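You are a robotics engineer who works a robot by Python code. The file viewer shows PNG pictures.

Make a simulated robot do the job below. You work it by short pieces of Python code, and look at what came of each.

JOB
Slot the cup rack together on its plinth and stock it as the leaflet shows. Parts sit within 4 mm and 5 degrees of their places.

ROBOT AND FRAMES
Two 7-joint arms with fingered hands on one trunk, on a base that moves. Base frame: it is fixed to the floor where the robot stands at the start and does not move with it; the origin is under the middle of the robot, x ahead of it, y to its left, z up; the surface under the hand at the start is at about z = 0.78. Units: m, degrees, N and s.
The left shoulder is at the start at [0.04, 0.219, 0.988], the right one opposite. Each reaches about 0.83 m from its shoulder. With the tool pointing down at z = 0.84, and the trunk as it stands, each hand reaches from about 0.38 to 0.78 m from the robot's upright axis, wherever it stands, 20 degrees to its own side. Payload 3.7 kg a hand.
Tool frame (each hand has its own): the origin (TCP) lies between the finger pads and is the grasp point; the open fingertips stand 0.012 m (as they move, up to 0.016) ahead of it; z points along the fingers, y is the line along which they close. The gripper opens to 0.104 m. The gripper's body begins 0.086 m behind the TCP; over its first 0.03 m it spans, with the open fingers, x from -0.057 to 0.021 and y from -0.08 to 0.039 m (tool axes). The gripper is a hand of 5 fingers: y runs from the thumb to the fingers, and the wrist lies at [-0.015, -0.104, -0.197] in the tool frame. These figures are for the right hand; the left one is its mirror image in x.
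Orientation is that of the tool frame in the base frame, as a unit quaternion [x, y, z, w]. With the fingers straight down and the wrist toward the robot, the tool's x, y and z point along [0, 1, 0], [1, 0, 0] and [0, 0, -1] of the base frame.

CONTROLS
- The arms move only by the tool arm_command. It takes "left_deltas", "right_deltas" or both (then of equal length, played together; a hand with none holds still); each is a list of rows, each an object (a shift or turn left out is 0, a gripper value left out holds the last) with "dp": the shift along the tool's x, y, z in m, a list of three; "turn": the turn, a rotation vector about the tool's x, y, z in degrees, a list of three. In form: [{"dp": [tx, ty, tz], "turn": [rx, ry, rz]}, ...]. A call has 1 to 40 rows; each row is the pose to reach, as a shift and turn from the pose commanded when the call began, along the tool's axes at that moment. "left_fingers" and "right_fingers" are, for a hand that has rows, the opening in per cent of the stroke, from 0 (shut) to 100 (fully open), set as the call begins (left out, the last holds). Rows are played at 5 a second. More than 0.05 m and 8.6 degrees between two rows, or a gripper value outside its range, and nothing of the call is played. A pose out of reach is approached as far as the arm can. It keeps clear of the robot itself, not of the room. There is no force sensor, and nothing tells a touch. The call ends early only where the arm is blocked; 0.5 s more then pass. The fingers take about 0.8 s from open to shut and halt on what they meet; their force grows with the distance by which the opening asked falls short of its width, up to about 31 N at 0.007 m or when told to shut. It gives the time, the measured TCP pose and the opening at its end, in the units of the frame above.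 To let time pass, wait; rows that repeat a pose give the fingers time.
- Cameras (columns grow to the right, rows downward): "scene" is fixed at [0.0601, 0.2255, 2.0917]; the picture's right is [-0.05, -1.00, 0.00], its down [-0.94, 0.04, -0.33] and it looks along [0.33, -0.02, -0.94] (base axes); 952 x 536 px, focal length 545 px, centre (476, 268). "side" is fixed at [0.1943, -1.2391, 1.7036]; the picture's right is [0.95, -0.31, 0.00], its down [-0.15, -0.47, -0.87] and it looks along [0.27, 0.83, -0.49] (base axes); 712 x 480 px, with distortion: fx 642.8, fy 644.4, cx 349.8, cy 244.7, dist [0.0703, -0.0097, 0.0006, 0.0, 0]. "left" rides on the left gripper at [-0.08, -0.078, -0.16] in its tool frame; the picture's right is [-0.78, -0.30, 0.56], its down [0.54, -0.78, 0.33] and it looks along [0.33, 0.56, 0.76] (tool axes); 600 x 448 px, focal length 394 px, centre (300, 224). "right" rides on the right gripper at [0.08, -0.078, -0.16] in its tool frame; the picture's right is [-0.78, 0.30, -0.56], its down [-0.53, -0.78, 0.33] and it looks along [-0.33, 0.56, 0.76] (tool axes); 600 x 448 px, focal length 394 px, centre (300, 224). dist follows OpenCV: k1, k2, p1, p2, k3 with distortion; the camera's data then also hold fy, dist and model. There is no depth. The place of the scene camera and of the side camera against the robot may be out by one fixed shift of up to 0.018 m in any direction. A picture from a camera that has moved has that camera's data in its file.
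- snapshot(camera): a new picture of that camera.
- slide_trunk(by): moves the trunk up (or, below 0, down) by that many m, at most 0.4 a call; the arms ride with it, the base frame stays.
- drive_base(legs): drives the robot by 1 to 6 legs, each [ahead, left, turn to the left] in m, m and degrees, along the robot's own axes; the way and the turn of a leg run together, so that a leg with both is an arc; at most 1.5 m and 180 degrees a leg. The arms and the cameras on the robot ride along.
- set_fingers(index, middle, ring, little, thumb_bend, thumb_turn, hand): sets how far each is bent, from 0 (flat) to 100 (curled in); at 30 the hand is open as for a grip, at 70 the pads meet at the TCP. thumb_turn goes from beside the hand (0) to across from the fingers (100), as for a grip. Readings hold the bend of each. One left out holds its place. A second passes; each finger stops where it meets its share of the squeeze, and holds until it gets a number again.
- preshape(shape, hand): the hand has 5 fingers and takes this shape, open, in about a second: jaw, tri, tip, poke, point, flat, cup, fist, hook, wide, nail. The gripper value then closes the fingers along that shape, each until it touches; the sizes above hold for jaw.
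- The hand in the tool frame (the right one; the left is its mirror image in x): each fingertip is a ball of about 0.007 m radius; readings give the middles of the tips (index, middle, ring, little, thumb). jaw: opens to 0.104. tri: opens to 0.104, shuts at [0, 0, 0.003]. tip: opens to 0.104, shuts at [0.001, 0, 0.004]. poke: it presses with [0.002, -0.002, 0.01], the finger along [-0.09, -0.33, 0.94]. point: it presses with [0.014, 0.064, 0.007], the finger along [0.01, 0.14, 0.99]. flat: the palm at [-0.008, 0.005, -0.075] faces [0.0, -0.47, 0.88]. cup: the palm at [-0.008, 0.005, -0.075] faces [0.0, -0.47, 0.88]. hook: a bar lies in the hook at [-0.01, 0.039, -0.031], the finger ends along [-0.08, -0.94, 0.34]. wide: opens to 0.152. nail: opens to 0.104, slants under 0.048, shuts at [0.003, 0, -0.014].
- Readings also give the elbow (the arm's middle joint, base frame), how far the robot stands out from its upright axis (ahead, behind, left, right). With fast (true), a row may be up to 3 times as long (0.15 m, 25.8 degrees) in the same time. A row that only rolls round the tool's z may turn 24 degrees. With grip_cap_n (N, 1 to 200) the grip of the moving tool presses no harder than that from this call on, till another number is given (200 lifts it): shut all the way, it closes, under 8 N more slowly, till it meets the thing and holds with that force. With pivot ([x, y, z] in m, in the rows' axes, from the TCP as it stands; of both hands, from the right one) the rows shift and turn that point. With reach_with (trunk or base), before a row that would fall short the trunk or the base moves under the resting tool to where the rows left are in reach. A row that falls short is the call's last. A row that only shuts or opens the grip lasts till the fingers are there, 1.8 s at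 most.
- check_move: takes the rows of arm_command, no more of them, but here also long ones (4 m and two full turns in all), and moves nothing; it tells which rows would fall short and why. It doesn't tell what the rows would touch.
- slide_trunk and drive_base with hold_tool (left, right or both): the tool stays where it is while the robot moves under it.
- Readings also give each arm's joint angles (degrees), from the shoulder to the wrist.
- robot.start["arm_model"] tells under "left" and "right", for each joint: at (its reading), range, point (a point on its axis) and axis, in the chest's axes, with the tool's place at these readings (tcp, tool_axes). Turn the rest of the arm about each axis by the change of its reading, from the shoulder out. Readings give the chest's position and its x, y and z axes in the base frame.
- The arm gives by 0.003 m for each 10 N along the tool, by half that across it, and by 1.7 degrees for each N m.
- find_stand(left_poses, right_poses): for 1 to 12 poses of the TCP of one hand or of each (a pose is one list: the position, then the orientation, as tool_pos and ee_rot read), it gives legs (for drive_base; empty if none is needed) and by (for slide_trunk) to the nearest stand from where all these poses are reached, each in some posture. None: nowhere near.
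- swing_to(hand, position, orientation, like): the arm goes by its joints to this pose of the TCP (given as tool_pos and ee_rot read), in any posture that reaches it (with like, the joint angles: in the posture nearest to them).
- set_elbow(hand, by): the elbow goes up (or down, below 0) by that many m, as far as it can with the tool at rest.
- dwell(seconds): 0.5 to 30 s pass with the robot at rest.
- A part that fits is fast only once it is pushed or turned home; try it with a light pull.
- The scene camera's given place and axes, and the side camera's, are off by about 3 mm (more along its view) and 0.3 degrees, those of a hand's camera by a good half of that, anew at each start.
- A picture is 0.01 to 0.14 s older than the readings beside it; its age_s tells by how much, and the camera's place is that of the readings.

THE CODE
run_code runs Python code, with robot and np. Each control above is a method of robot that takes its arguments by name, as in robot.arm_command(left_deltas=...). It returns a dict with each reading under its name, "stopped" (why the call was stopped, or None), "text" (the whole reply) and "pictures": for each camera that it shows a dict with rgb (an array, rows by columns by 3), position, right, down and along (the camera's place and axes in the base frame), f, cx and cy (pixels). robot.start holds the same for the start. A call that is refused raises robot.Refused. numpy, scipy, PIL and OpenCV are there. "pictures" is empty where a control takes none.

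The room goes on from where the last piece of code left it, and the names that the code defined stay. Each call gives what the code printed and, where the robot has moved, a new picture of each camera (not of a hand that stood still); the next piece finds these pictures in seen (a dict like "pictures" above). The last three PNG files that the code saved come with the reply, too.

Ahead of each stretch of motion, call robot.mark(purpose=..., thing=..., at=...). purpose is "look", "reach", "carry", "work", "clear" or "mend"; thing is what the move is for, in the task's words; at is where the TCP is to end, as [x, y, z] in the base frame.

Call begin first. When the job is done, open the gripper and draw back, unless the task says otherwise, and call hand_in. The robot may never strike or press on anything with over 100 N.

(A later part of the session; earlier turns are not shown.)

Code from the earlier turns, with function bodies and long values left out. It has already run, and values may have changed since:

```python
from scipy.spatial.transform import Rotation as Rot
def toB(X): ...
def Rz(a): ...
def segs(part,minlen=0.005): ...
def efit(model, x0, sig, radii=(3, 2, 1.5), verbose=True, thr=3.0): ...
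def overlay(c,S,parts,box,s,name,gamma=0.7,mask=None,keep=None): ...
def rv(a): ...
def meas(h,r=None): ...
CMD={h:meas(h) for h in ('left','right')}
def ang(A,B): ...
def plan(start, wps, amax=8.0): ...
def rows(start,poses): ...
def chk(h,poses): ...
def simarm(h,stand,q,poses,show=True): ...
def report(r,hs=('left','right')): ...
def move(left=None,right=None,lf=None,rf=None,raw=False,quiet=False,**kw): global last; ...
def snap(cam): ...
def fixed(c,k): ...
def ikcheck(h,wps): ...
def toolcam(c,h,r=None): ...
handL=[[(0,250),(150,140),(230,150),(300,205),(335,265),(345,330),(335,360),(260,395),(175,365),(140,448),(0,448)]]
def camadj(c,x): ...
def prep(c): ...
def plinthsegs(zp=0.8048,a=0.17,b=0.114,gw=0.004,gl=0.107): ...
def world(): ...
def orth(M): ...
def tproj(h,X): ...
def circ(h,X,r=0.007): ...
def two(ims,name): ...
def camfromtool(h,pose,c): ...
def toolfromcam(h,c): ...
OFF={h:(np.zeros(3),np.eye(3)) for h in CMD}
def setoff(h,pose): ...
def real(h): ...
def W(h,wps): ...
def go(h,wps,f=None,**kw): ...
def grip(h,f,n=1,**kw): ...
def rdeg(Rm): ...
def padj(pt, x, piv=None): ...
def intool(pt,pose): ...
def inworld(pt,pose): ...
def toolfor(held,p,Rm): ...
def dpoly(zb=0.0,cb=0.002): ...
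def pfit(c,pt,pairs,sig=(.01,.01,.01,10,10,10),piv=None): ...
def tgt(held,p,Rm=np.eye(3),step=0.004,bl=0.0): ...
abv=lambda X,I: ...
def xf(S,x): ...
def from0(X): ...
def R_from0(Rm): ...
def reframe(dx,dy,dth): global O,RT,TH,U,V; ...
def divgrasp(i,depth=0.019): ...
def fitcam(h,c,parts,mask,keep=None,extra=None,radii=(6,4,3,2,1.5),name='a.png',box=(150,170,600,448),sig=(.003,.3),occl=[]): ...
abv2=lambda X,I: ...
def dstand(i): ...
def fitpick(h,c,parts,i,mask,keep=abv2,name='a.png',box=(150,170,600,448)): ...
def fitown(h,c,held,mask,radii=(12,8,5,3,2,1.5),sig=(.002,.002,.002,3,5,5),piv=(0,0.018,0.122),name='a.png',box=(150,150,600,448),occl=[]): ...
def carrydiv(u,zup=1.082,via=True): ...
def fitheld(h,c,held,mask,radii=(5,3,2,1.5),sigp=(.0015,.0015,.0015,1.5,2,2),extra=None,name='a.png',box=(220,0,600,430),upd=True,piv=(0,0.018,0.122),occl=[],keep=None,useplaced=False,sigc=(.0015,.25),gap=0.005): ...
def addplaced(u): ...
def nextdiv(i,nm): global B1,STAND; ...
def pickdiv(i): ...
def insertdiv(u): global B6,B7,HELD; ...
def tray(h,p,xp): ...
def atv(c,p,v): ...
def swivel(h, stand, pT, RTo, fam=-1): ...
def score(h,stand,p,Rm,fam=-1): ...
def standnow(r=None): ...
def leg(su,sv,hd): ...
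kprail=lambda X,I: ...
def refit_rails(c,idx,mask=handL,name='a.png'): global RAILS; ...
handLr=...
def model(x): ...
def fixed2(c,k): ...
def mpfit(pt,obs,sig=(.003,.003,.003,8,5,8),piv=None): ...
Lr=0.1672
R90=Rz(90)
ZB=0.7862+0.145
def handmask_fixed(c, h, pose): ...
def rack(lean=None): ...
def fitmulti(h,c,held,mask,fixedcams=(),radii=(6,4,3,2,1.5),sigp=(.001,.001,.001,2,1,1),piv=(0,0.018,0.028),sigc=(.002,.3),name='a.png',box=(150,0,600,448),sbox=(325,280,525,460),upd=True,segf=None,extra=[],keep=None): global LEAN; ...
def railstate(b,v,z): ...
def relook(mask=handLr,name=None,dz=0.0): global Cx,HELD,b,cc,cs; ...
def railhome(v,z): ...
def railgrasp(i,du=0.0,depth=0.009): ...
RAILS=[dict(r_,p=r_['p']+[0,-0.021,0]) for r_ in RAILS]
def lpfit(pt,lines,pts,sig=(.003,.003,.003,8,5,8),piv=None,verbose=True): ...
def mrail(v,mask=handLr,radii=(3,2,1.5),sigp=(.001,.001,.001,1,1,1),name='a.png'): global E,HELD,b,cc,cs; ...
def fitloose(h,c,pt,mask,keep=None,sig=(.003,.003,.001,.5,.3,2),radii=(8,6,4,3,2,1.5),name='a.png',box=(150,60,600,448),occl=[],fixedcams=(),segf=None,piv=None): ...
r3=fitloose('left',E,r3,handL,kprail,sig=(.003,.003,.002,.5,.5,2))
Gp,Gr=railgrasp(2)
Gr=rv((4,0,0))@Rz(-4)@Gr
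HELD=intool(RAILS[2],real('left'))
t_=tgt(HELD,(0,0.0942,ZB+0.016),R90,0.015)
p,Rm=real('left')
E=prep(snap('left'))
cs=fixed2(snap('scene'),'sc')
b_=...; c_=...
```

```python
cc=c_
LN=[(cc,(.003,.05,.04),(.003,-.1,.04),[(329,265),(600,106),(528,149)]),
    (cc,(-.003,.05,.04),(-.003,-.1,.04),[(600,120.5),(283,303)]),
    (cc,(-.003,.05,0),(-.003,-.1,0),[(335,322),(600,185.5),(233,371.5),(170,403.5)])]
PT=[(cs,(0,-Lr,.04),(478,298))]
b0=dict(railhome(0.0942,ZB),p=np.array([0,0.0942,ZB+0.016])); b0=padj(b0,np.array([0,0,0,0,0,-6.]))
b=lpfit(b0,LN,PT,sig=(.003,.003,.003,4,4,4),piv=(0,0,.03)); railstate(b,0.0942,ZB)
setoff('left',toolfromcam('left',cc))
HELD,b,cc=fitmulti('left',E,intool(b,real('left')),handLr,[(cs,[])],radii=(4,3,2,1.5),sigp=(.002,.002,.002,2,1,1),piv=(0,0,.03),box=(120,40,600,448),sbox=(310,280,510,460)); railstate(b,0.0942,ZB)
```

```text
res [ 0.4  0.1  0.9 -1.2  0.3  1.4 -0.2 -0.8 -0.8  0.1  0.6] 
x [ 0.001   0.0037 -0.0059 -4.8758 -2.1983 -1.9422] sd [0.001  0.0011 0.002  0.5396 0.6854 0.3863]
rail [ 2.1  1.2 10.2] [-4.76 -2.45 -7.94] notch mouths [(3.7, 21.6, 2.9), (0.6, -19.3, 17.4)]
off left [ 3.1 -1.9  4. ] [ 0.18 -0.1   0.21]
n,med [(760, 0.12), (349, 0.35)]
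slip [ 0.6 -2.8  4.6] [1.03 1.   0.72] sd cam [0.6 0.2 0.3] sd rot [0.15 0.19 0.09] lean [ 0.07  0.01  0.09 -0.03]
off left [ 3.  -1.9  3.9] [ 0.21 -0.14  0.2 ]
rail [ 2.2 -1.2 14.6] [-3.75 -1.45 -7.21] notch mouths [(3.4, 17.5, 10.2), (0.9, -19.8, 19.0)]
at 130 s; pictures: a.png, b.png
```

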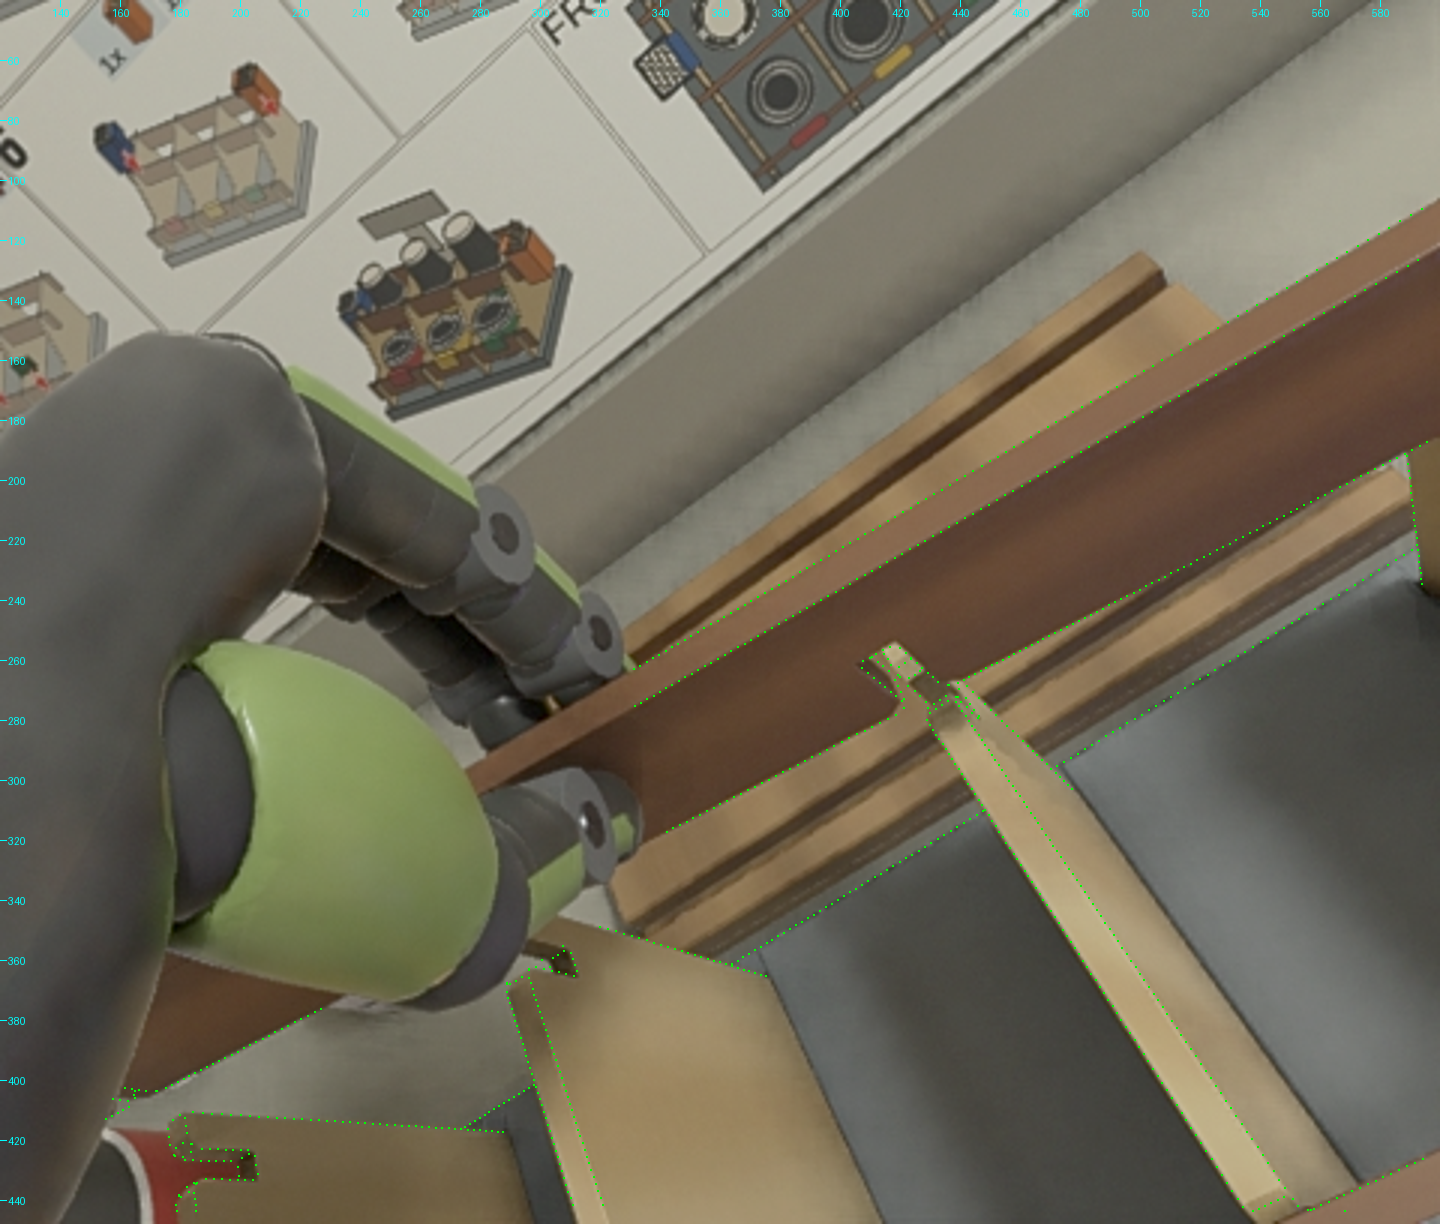

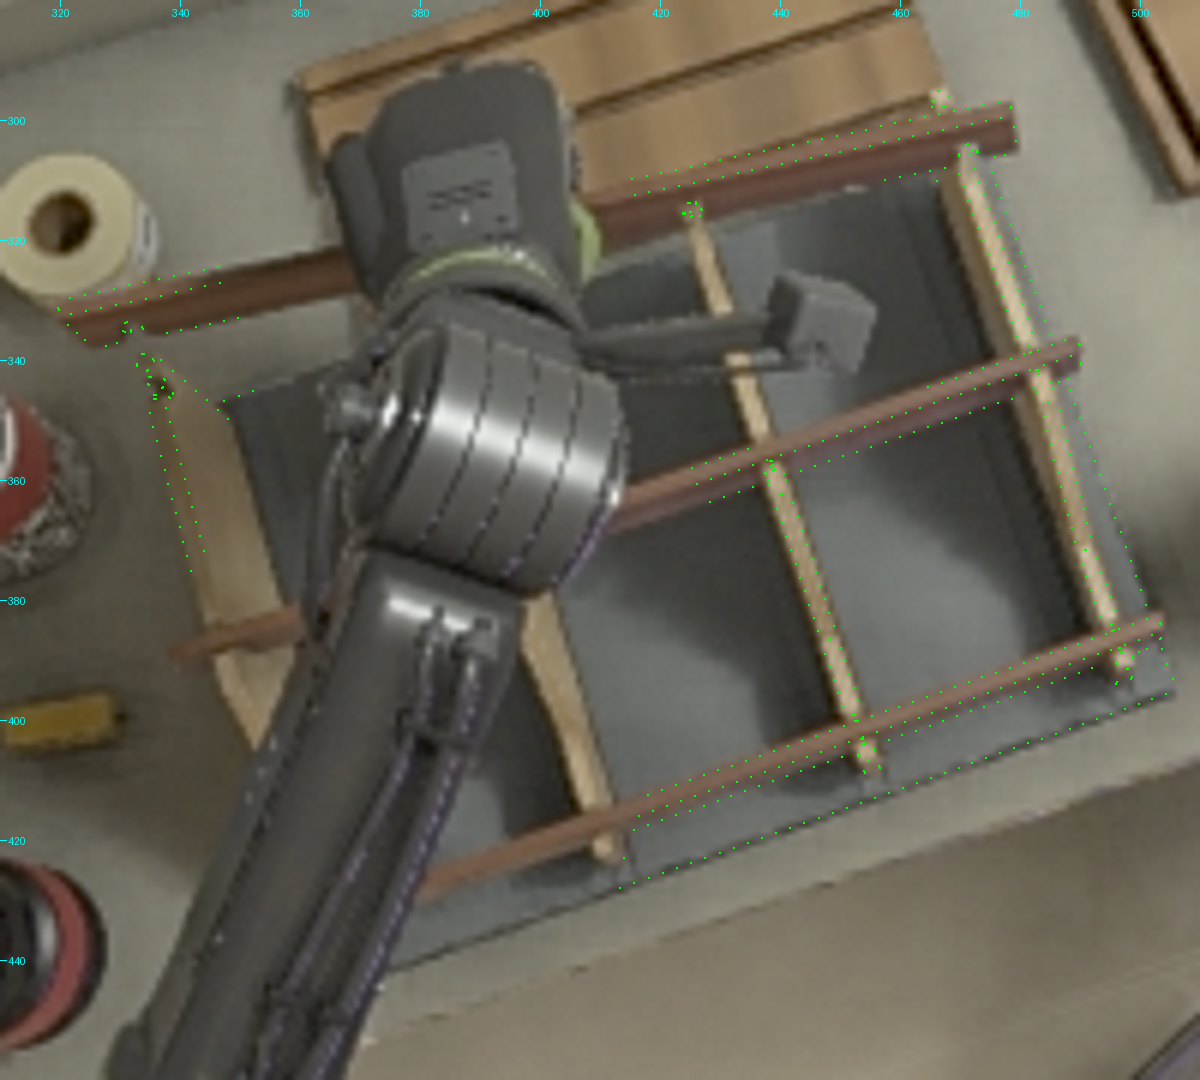

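```python
VB=0.0942
t_=tgt(HELD,(0,VB,ZB+0.008),R90,0.005)
go('left',[t_])
mrail(VB,radii=(4,3,2,1.5)); mrail(VB)
```

```text
rows 3
t 130.6 stopped None
left p [-0.0032  0.0936  0.9699] err mm [0.7 0.4 0.9] deg [0.28 0.1  0.09] w 0.0 bend [70.0, 70.0, 100.0, 100.0, 68.0, 100.0] q [ 53.  48. -53. 104.  34. -73.  49.] elb [-0.2  -0.26  1.1 ]
n,med [(709, 0.13), (372, 0.2)]
slip [ 0.3 -1.2  2.1] [0.23 0.83 0.43] sd cam [0.6 0.4 0.4] sd rot [0.14 0.13 0.08] lean [ 0.05 -0.01  0.02 -0.06]
off left [ 2.9 -1.2  3.2] [0.28 0.09 0.21]
rail [-0.3 -0.3  9.3] [0.3  1.06 0.45] notch mouths [(-0.3, -1.5, 12.1), (-0.4, 0.9, 6.5)]
n,med [(707, 0.13), (371, 0.19)]
slip [ 0.3 -0.6  0.9] [ 0.22 -0.14 -0.09] sd cam [0.6 0.4 0.4] sd rot [0.14 0.13 0.08] lean [ 0.08  0.02  0.05 -0.07]
off left [ 2.9 -0.9  3.1] [0.22 0.11 0.25]
rail [ 0.  -0.6 10.1] [0.46 0.94 0.41] notch mouths [(0.1, -1.6, 12.6), (0.0, 0.5, 7.6)]
at 131 s; pictures: scene, left, side, a.png, b.png
```

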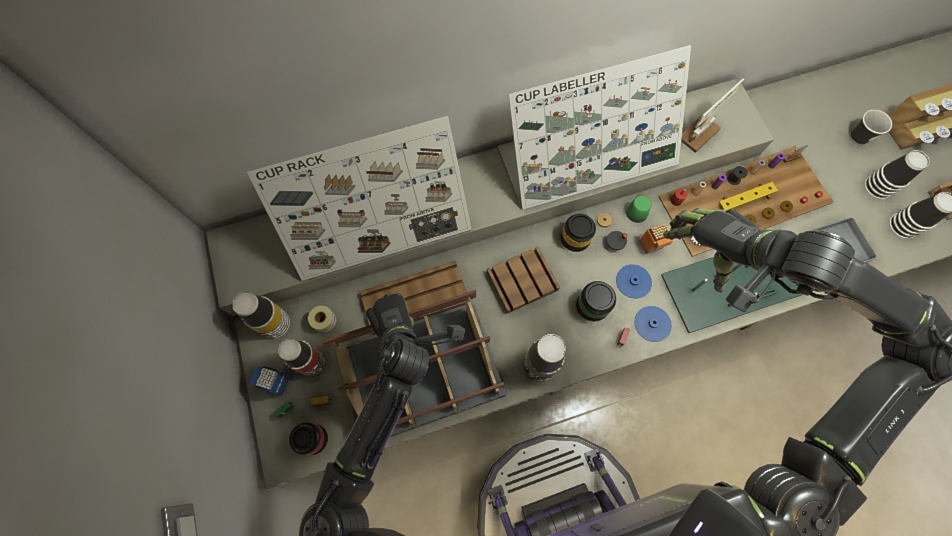

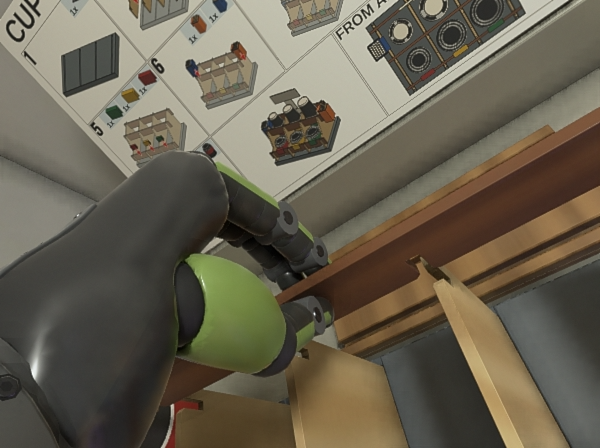

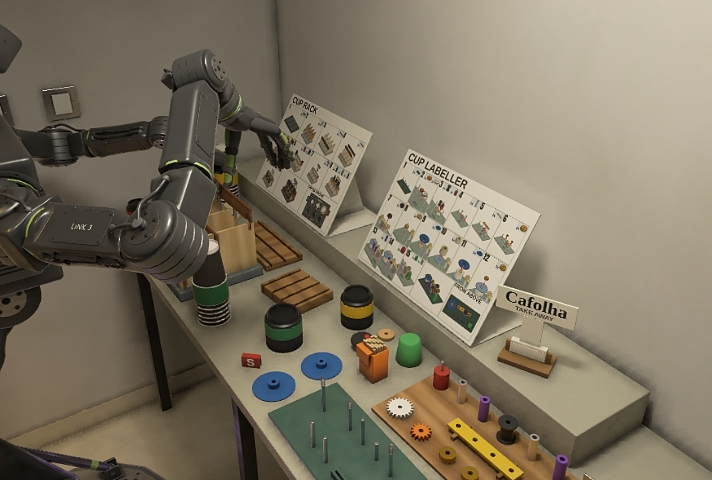

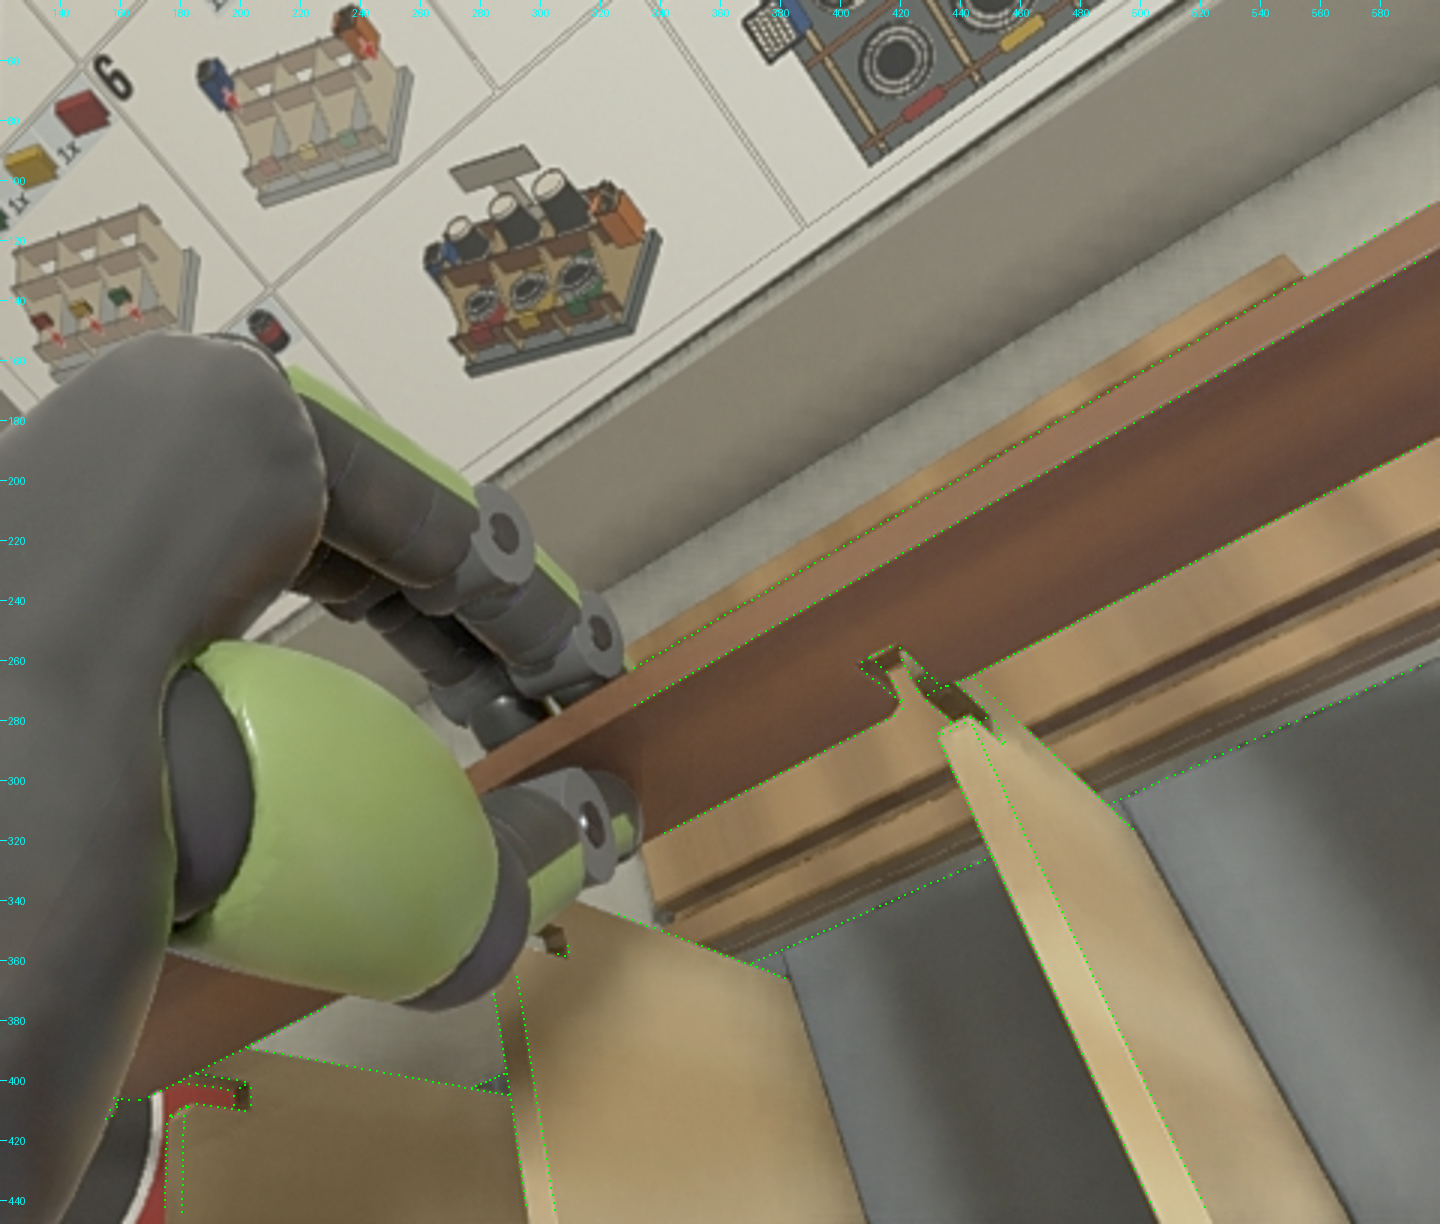

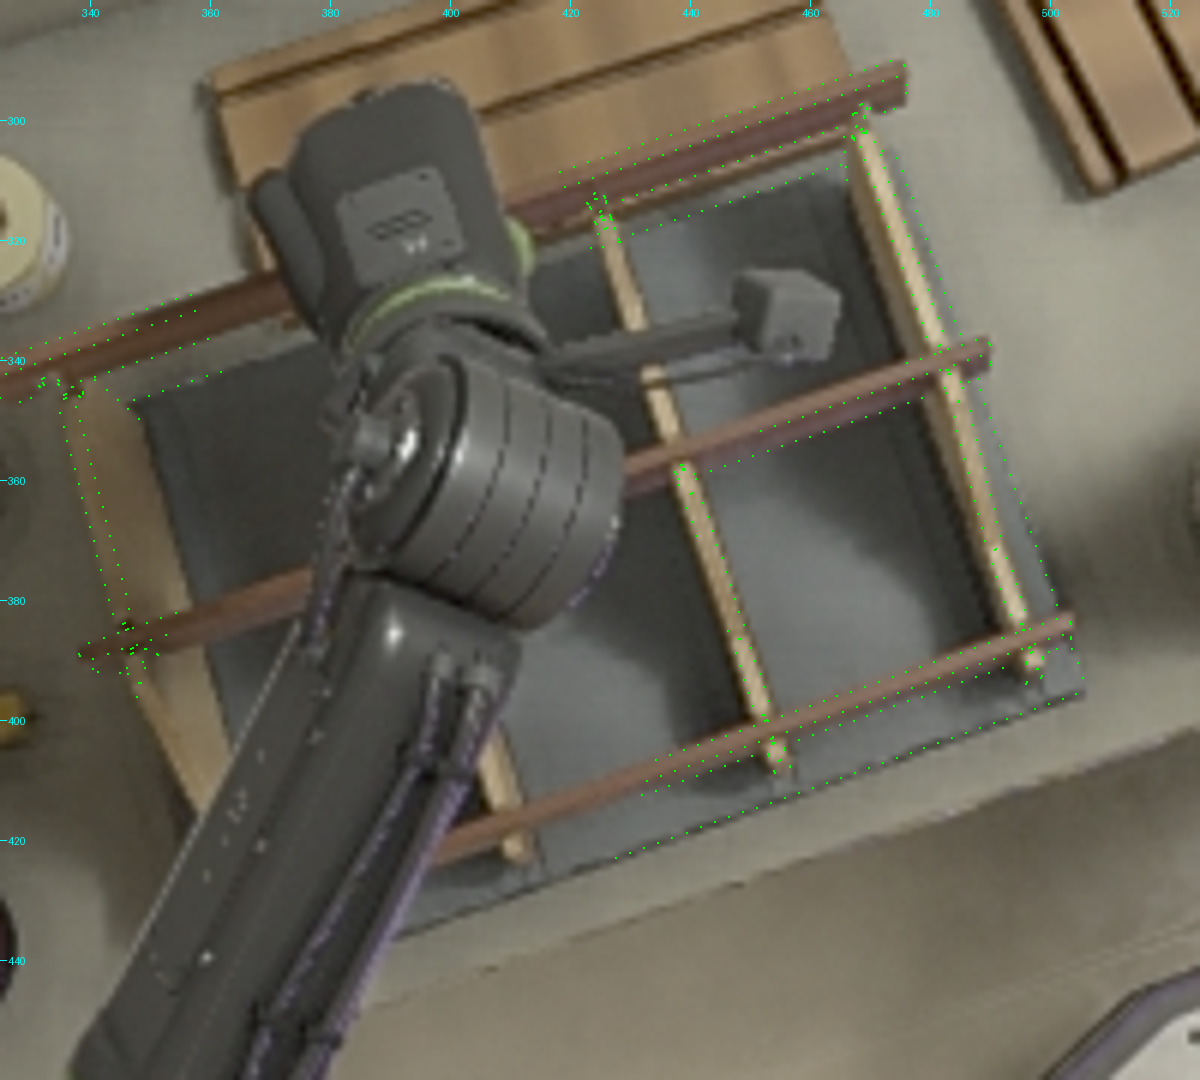

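```python
t1=tgt(HELD,(0,VB+0.0002,ZB+0.003),R90,0.003); t2=tgt(HELD,(0,VB+0.0002,ZB-0.014),R90,0.004)
robot.mark(purpose='carry',thing='back rail',at=list(toB(tgt(HELD,(0,VB,ZB-0.04),R90)[0])))
go('left',[t1,t2])
mrail(VB,radii=(4,3,2,1.5),name=None); mrail(VB)
```

```text
rows 7
t 132.3 stopped None
left p [-0.004   0.0922  0.9463] err mm [ 0.4 -2.1  1.4] deg [ 0.27 -0.01 -0.08] w 0.0 bend [70.0, 70.0, 100.0, 100.0, 68.0, 100.0] q [ 51.  49. -54. 102.  33. -69.  50.] elb [-0.2  -0.26  1.09]
n,med [(643, 0.09), (377, 0.25)]
slip [-0.3  0.4 -0.8] [-0.08 -0.03  0.01] sd cam [0.5 0.4 0.4] sd rot [0.14 0.14 0.08] lean [ 0.07  0.08  0.07 -0.09]
off left [ 2.7 -0.9  3.9] [0.14 0.13 0.09]
rail [ -0.5   0.6 -13.9] [-0.16 -0.01 -0.15] notch mouths [(-0.5, 1.0, -14.0), (-0.5, 0.2, -13.9)]
n,med [(643, 0.09), (375, 0.25)]
slip [ 0.   0.1 -0.1] [-0.04  0.05  0.03] sd cam [0.5 0.4 0.4] sd rot [0.14 0.14 0.08] lean [ 0.06  0.08  0.07 -0.09]
off left [ 2.7 -0.9  3.9] [0.15 0.12 0.08]
rail [ -0.5   0.6 -14. ] [-0.2   0.03 -0.13] notch mouths [(-0.5, 1.0, -14.0), (-0.5, 0.3, -14.1)]
at 132 s; pictures: scene, left, side, a.png, b.png
```

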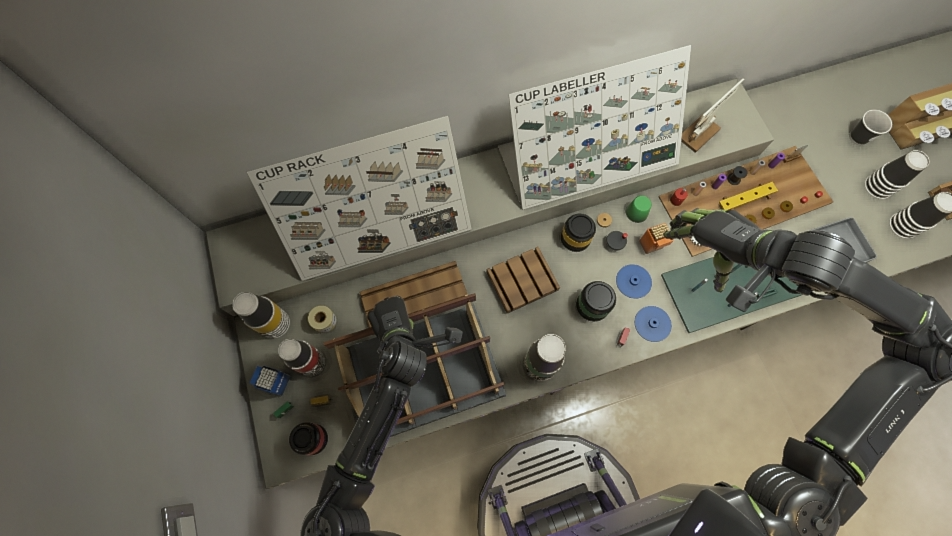

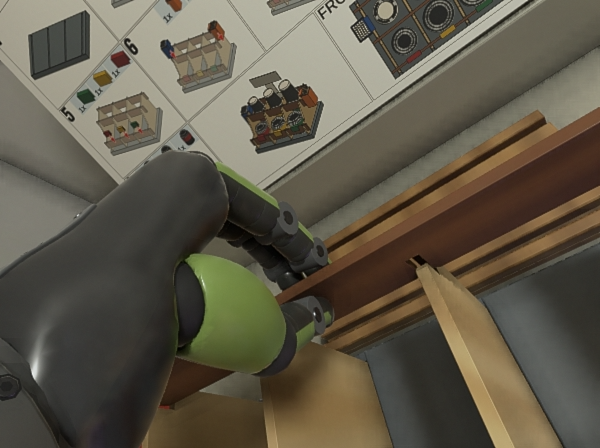

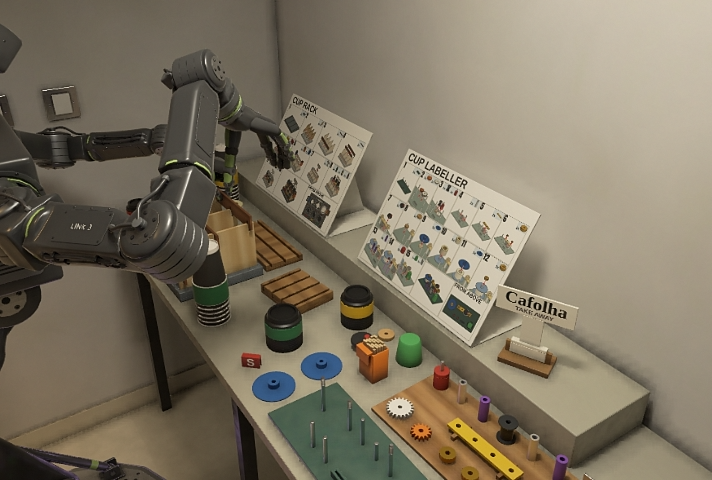

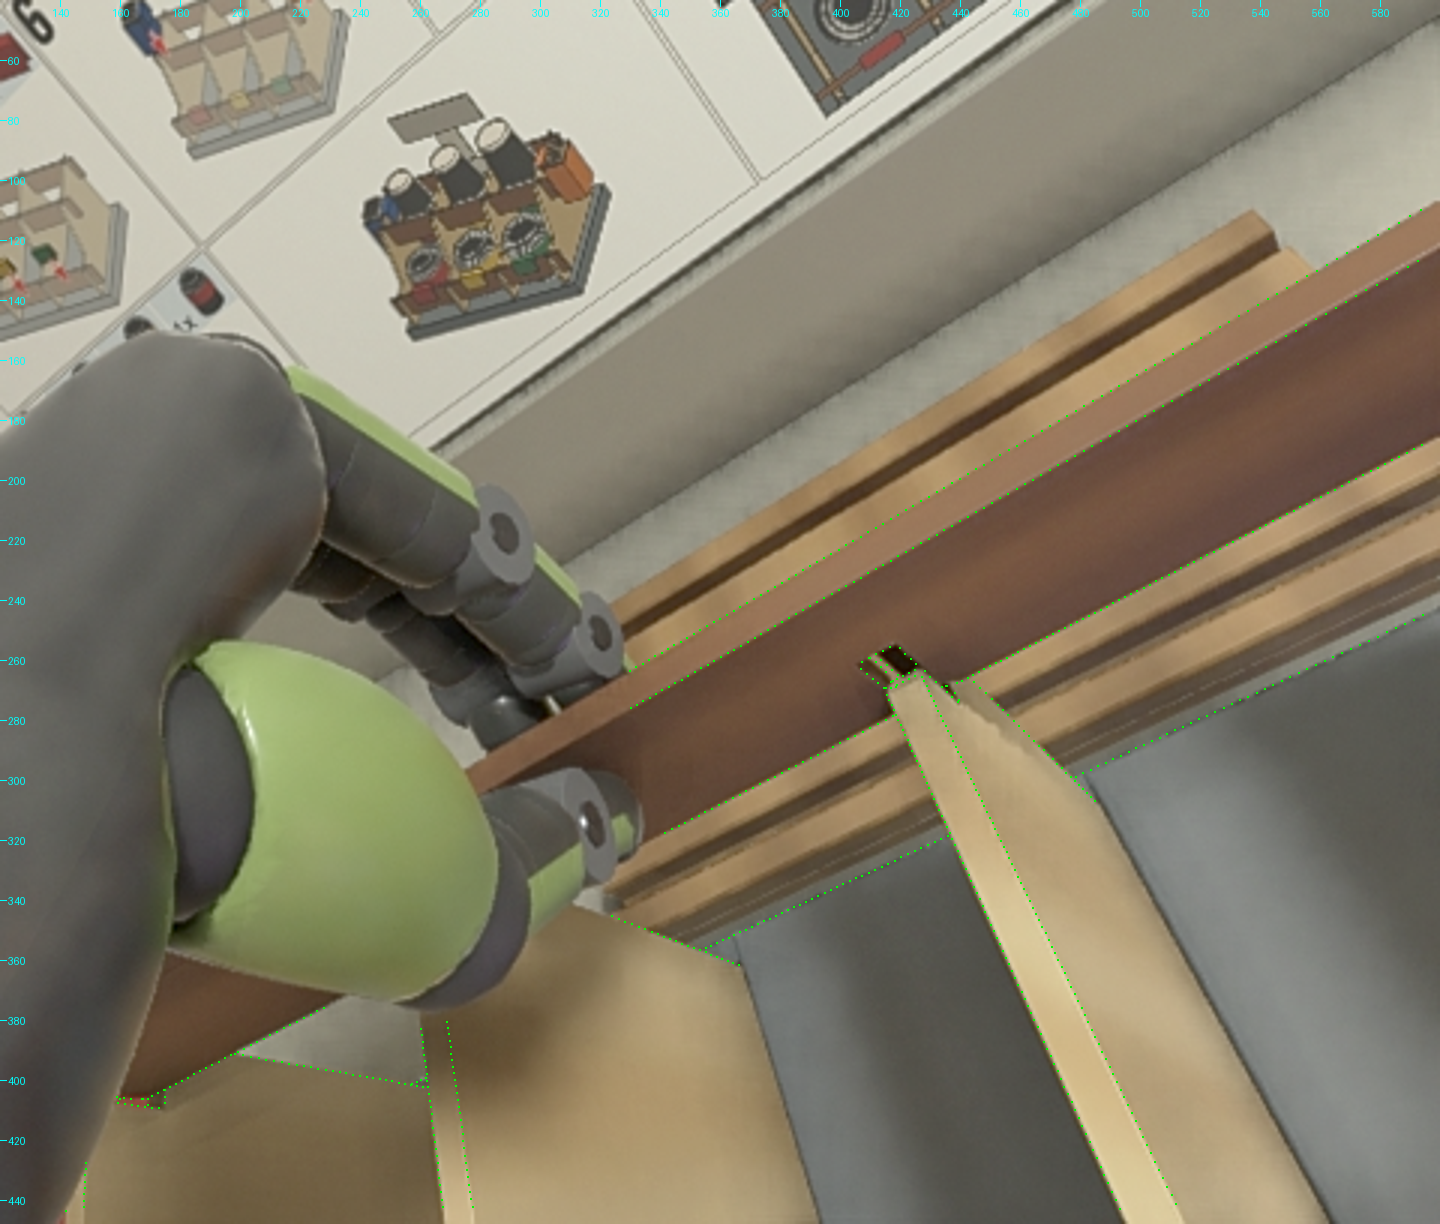

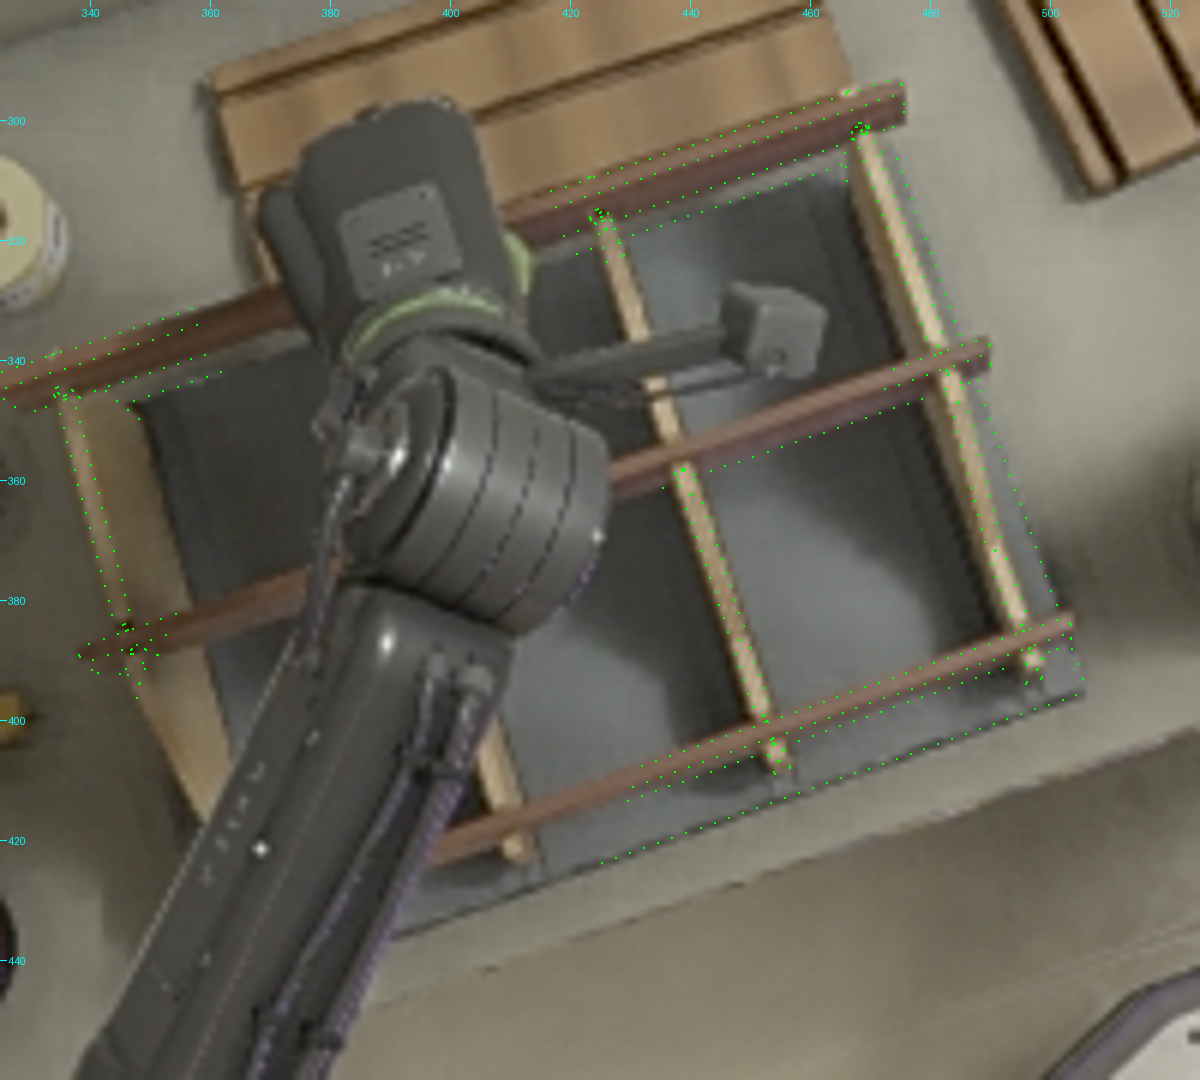

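```python
p,Rm=CMD['left']
move(left=[(p+[0.0008,0,-0.003],Rm),(p+[0.0008,0,-0.0055],Rm),(p+[0.0008,0,-0.008],Rm),(p+[0.0008,0,-0.0105],Rm)],raw=True)
mrail(VB,radii=(4,3,2,1.5),sigp=(.001,.001,.001,1,1.5,1))
```

```text
rows 4
t 133.4 stopped None
left p [-0.0029  0.0929  0.9359] err mm [ 0.7 -1.4  1.5] deg [ 0.27 -0.01 -0.08] w 0.0 bend [70.0, 70.0, 100.0, 100.0, 68.0, 100.0] q [ 50.  48. -55. 102.  32. -68.  50.] elb [-0.2  -0.26  1.09]
n,med [(612, 0.08), (365, 0.2)]
slip [-0.4  0.  -0.1] [0.17 0.64 0.39] sd cam [0.6 0.4 0.4] sd rot [0.14 0.16 0.09] lean [ 0.19 -0.11  0.12 -0.03]
off left [ 2.6 -1.   4.5] [0.08 0.22 0.09]
rail [ -0.6   0.6 -24. ] [-0.09  0.76  0.27] notch mouths [(-0.6, -0.1, -22.0), (-0.6, 1.3, -26.0)]
at 133 s; pictures: scene, left, side, a.png, b.png
```

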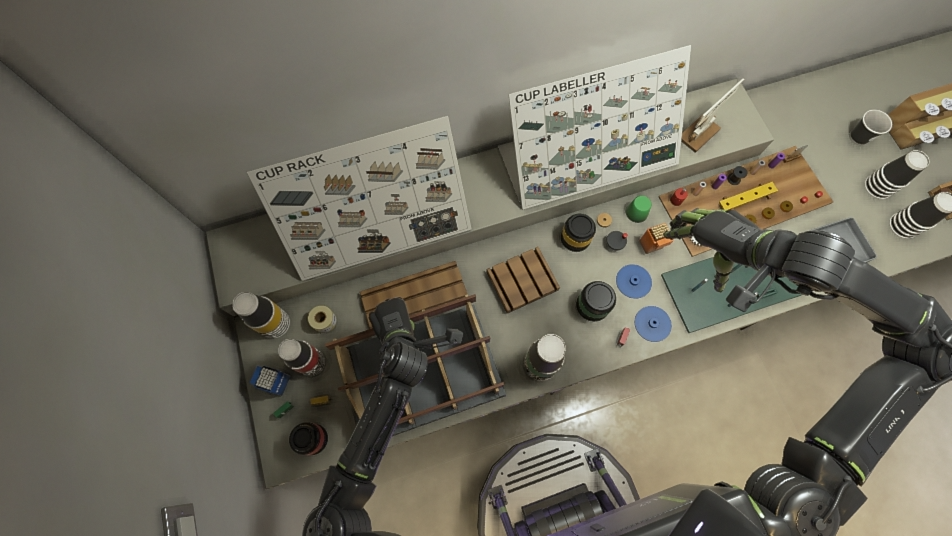

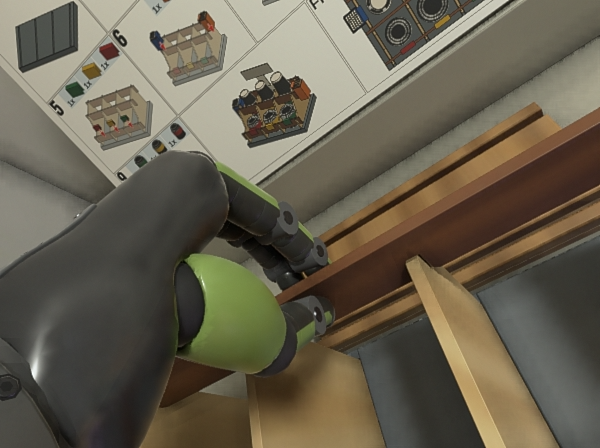

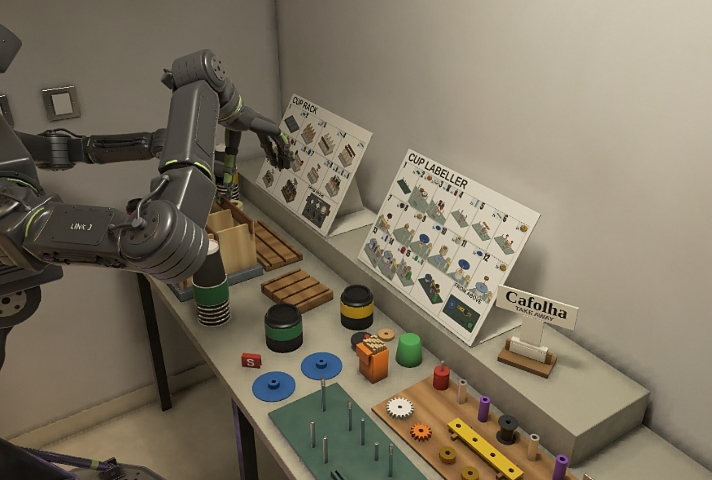

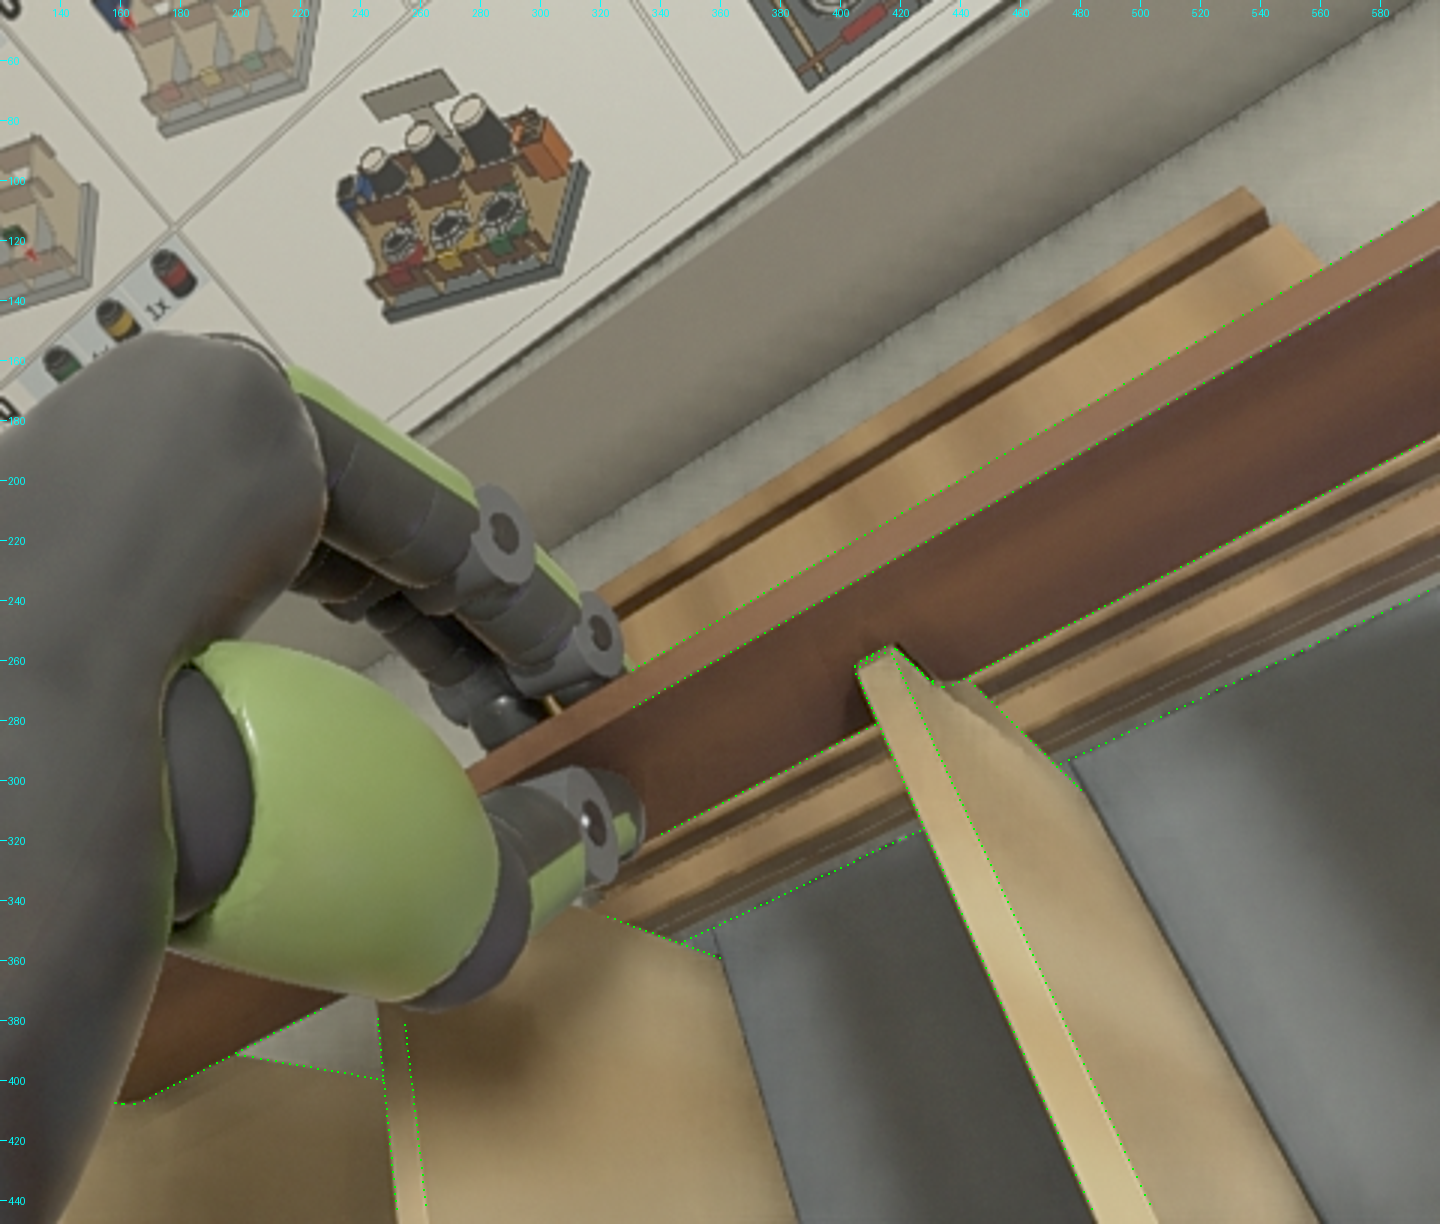

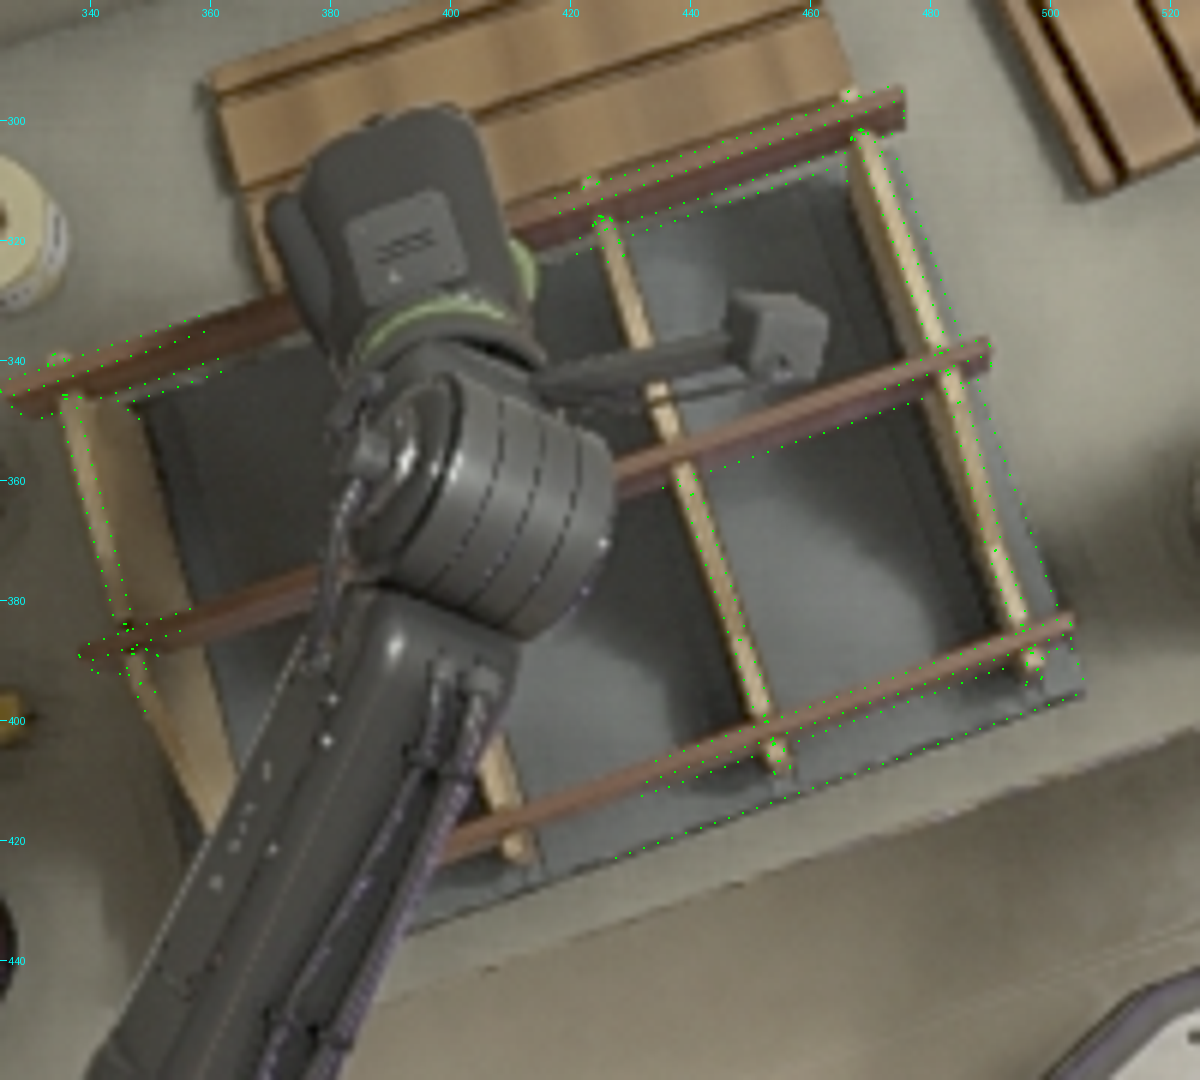

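```python
p,Rm=CMD['left']
move(left=[(p+[0.0002,0,-0.003],Rm),(p+[0.0002,0,-0.006],Rm)],raw=True)
mrail(VB,radii=(4,3,2,1.5),sigp=(.001,.001,.001,1,1.5,1),name=None)
ends=[(b['p']+b['R']@np.array([0,-u,0]))[2]-ZB for u in (-.15,.15)]
if abs(ends[0]-ends[1])<0.007 and max(ends)<-0.025:
    p,Rm=CMD['left']
    move(left=[(p+[0,0,-0.003],Rm),(p+[0,0,-0.006],Rm),(p+[0,0,-0.009],Rm)],raw=True)
mrail(VB,radii=(4,3,2,1.5),sigp=(.001,.001,.001,1,1.5,1))
```

```text
rows 2
t 134.2 stopped None
left p [-0.0028  0.0942  0.9302] err mm [ 0.6 -0.1  1.8] deg [ 0.28 -0.01  0.02] w 0.0 bend [70.0, 70.0, 100.0, 100.0, 68.0, 100.0] q [ 49.  48. -55. 101.  32. -67.  50.] elb [-0.2  -0.26  1.09]
n,med [(601, 0.12), (368, 0.23)]
slip [ 0.  -0.1 -0. ] [-0.34 -0.72 -0.26] sd cam [0.6 0.4 0.4] sd rot [0.16 0.23 0.13] lean [0.4  0.06 0.27 0.22]
off left [ 2.6 -0.8  4. ] [0.04 0.1  0.1 ]
rail [  0.    0.6 -30.6] [-0.47 -0.07  0.02] notch mouths [(0.0, 0.5, -30.8), (0.0, 0.6, -30.4)]
rows 3
t 135.1 stopped None
left p [-0.003   0.0925  0.9207] err mm [ 0.4 -1.7  1.3] deg [ 0.27 -0.01 -0.08] w 0.0 bend [70.0, 70.0, 100.0, 100.0, 68.0, 100.0] q [ 48.  48. -55. 101.  31. -66.  51.] elb [-0.2  -0.26  1.08]
n,med [(616, 0.1), (368, 0.26)]
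slip [ 0.9 -0.2  0.2] [-0.35  0.05 -0.12] sd cam [0.6 0.4 0.3] sd rot [0.14 0.2  0.12] lean [0.23 0.08 0.14 0.08]
off left [ 2.2 -0.6  3.7] [-0.1   0.15  0.13]
rail [  0.5   0.3 -39.6] [-0.97  0.03 -0.07] notch mouths [(0.5, 0.5, -39.5), (0.5, 0.1, -39.7)]
at 135 s; pictures: scene, left, side, a.png, b.png
```

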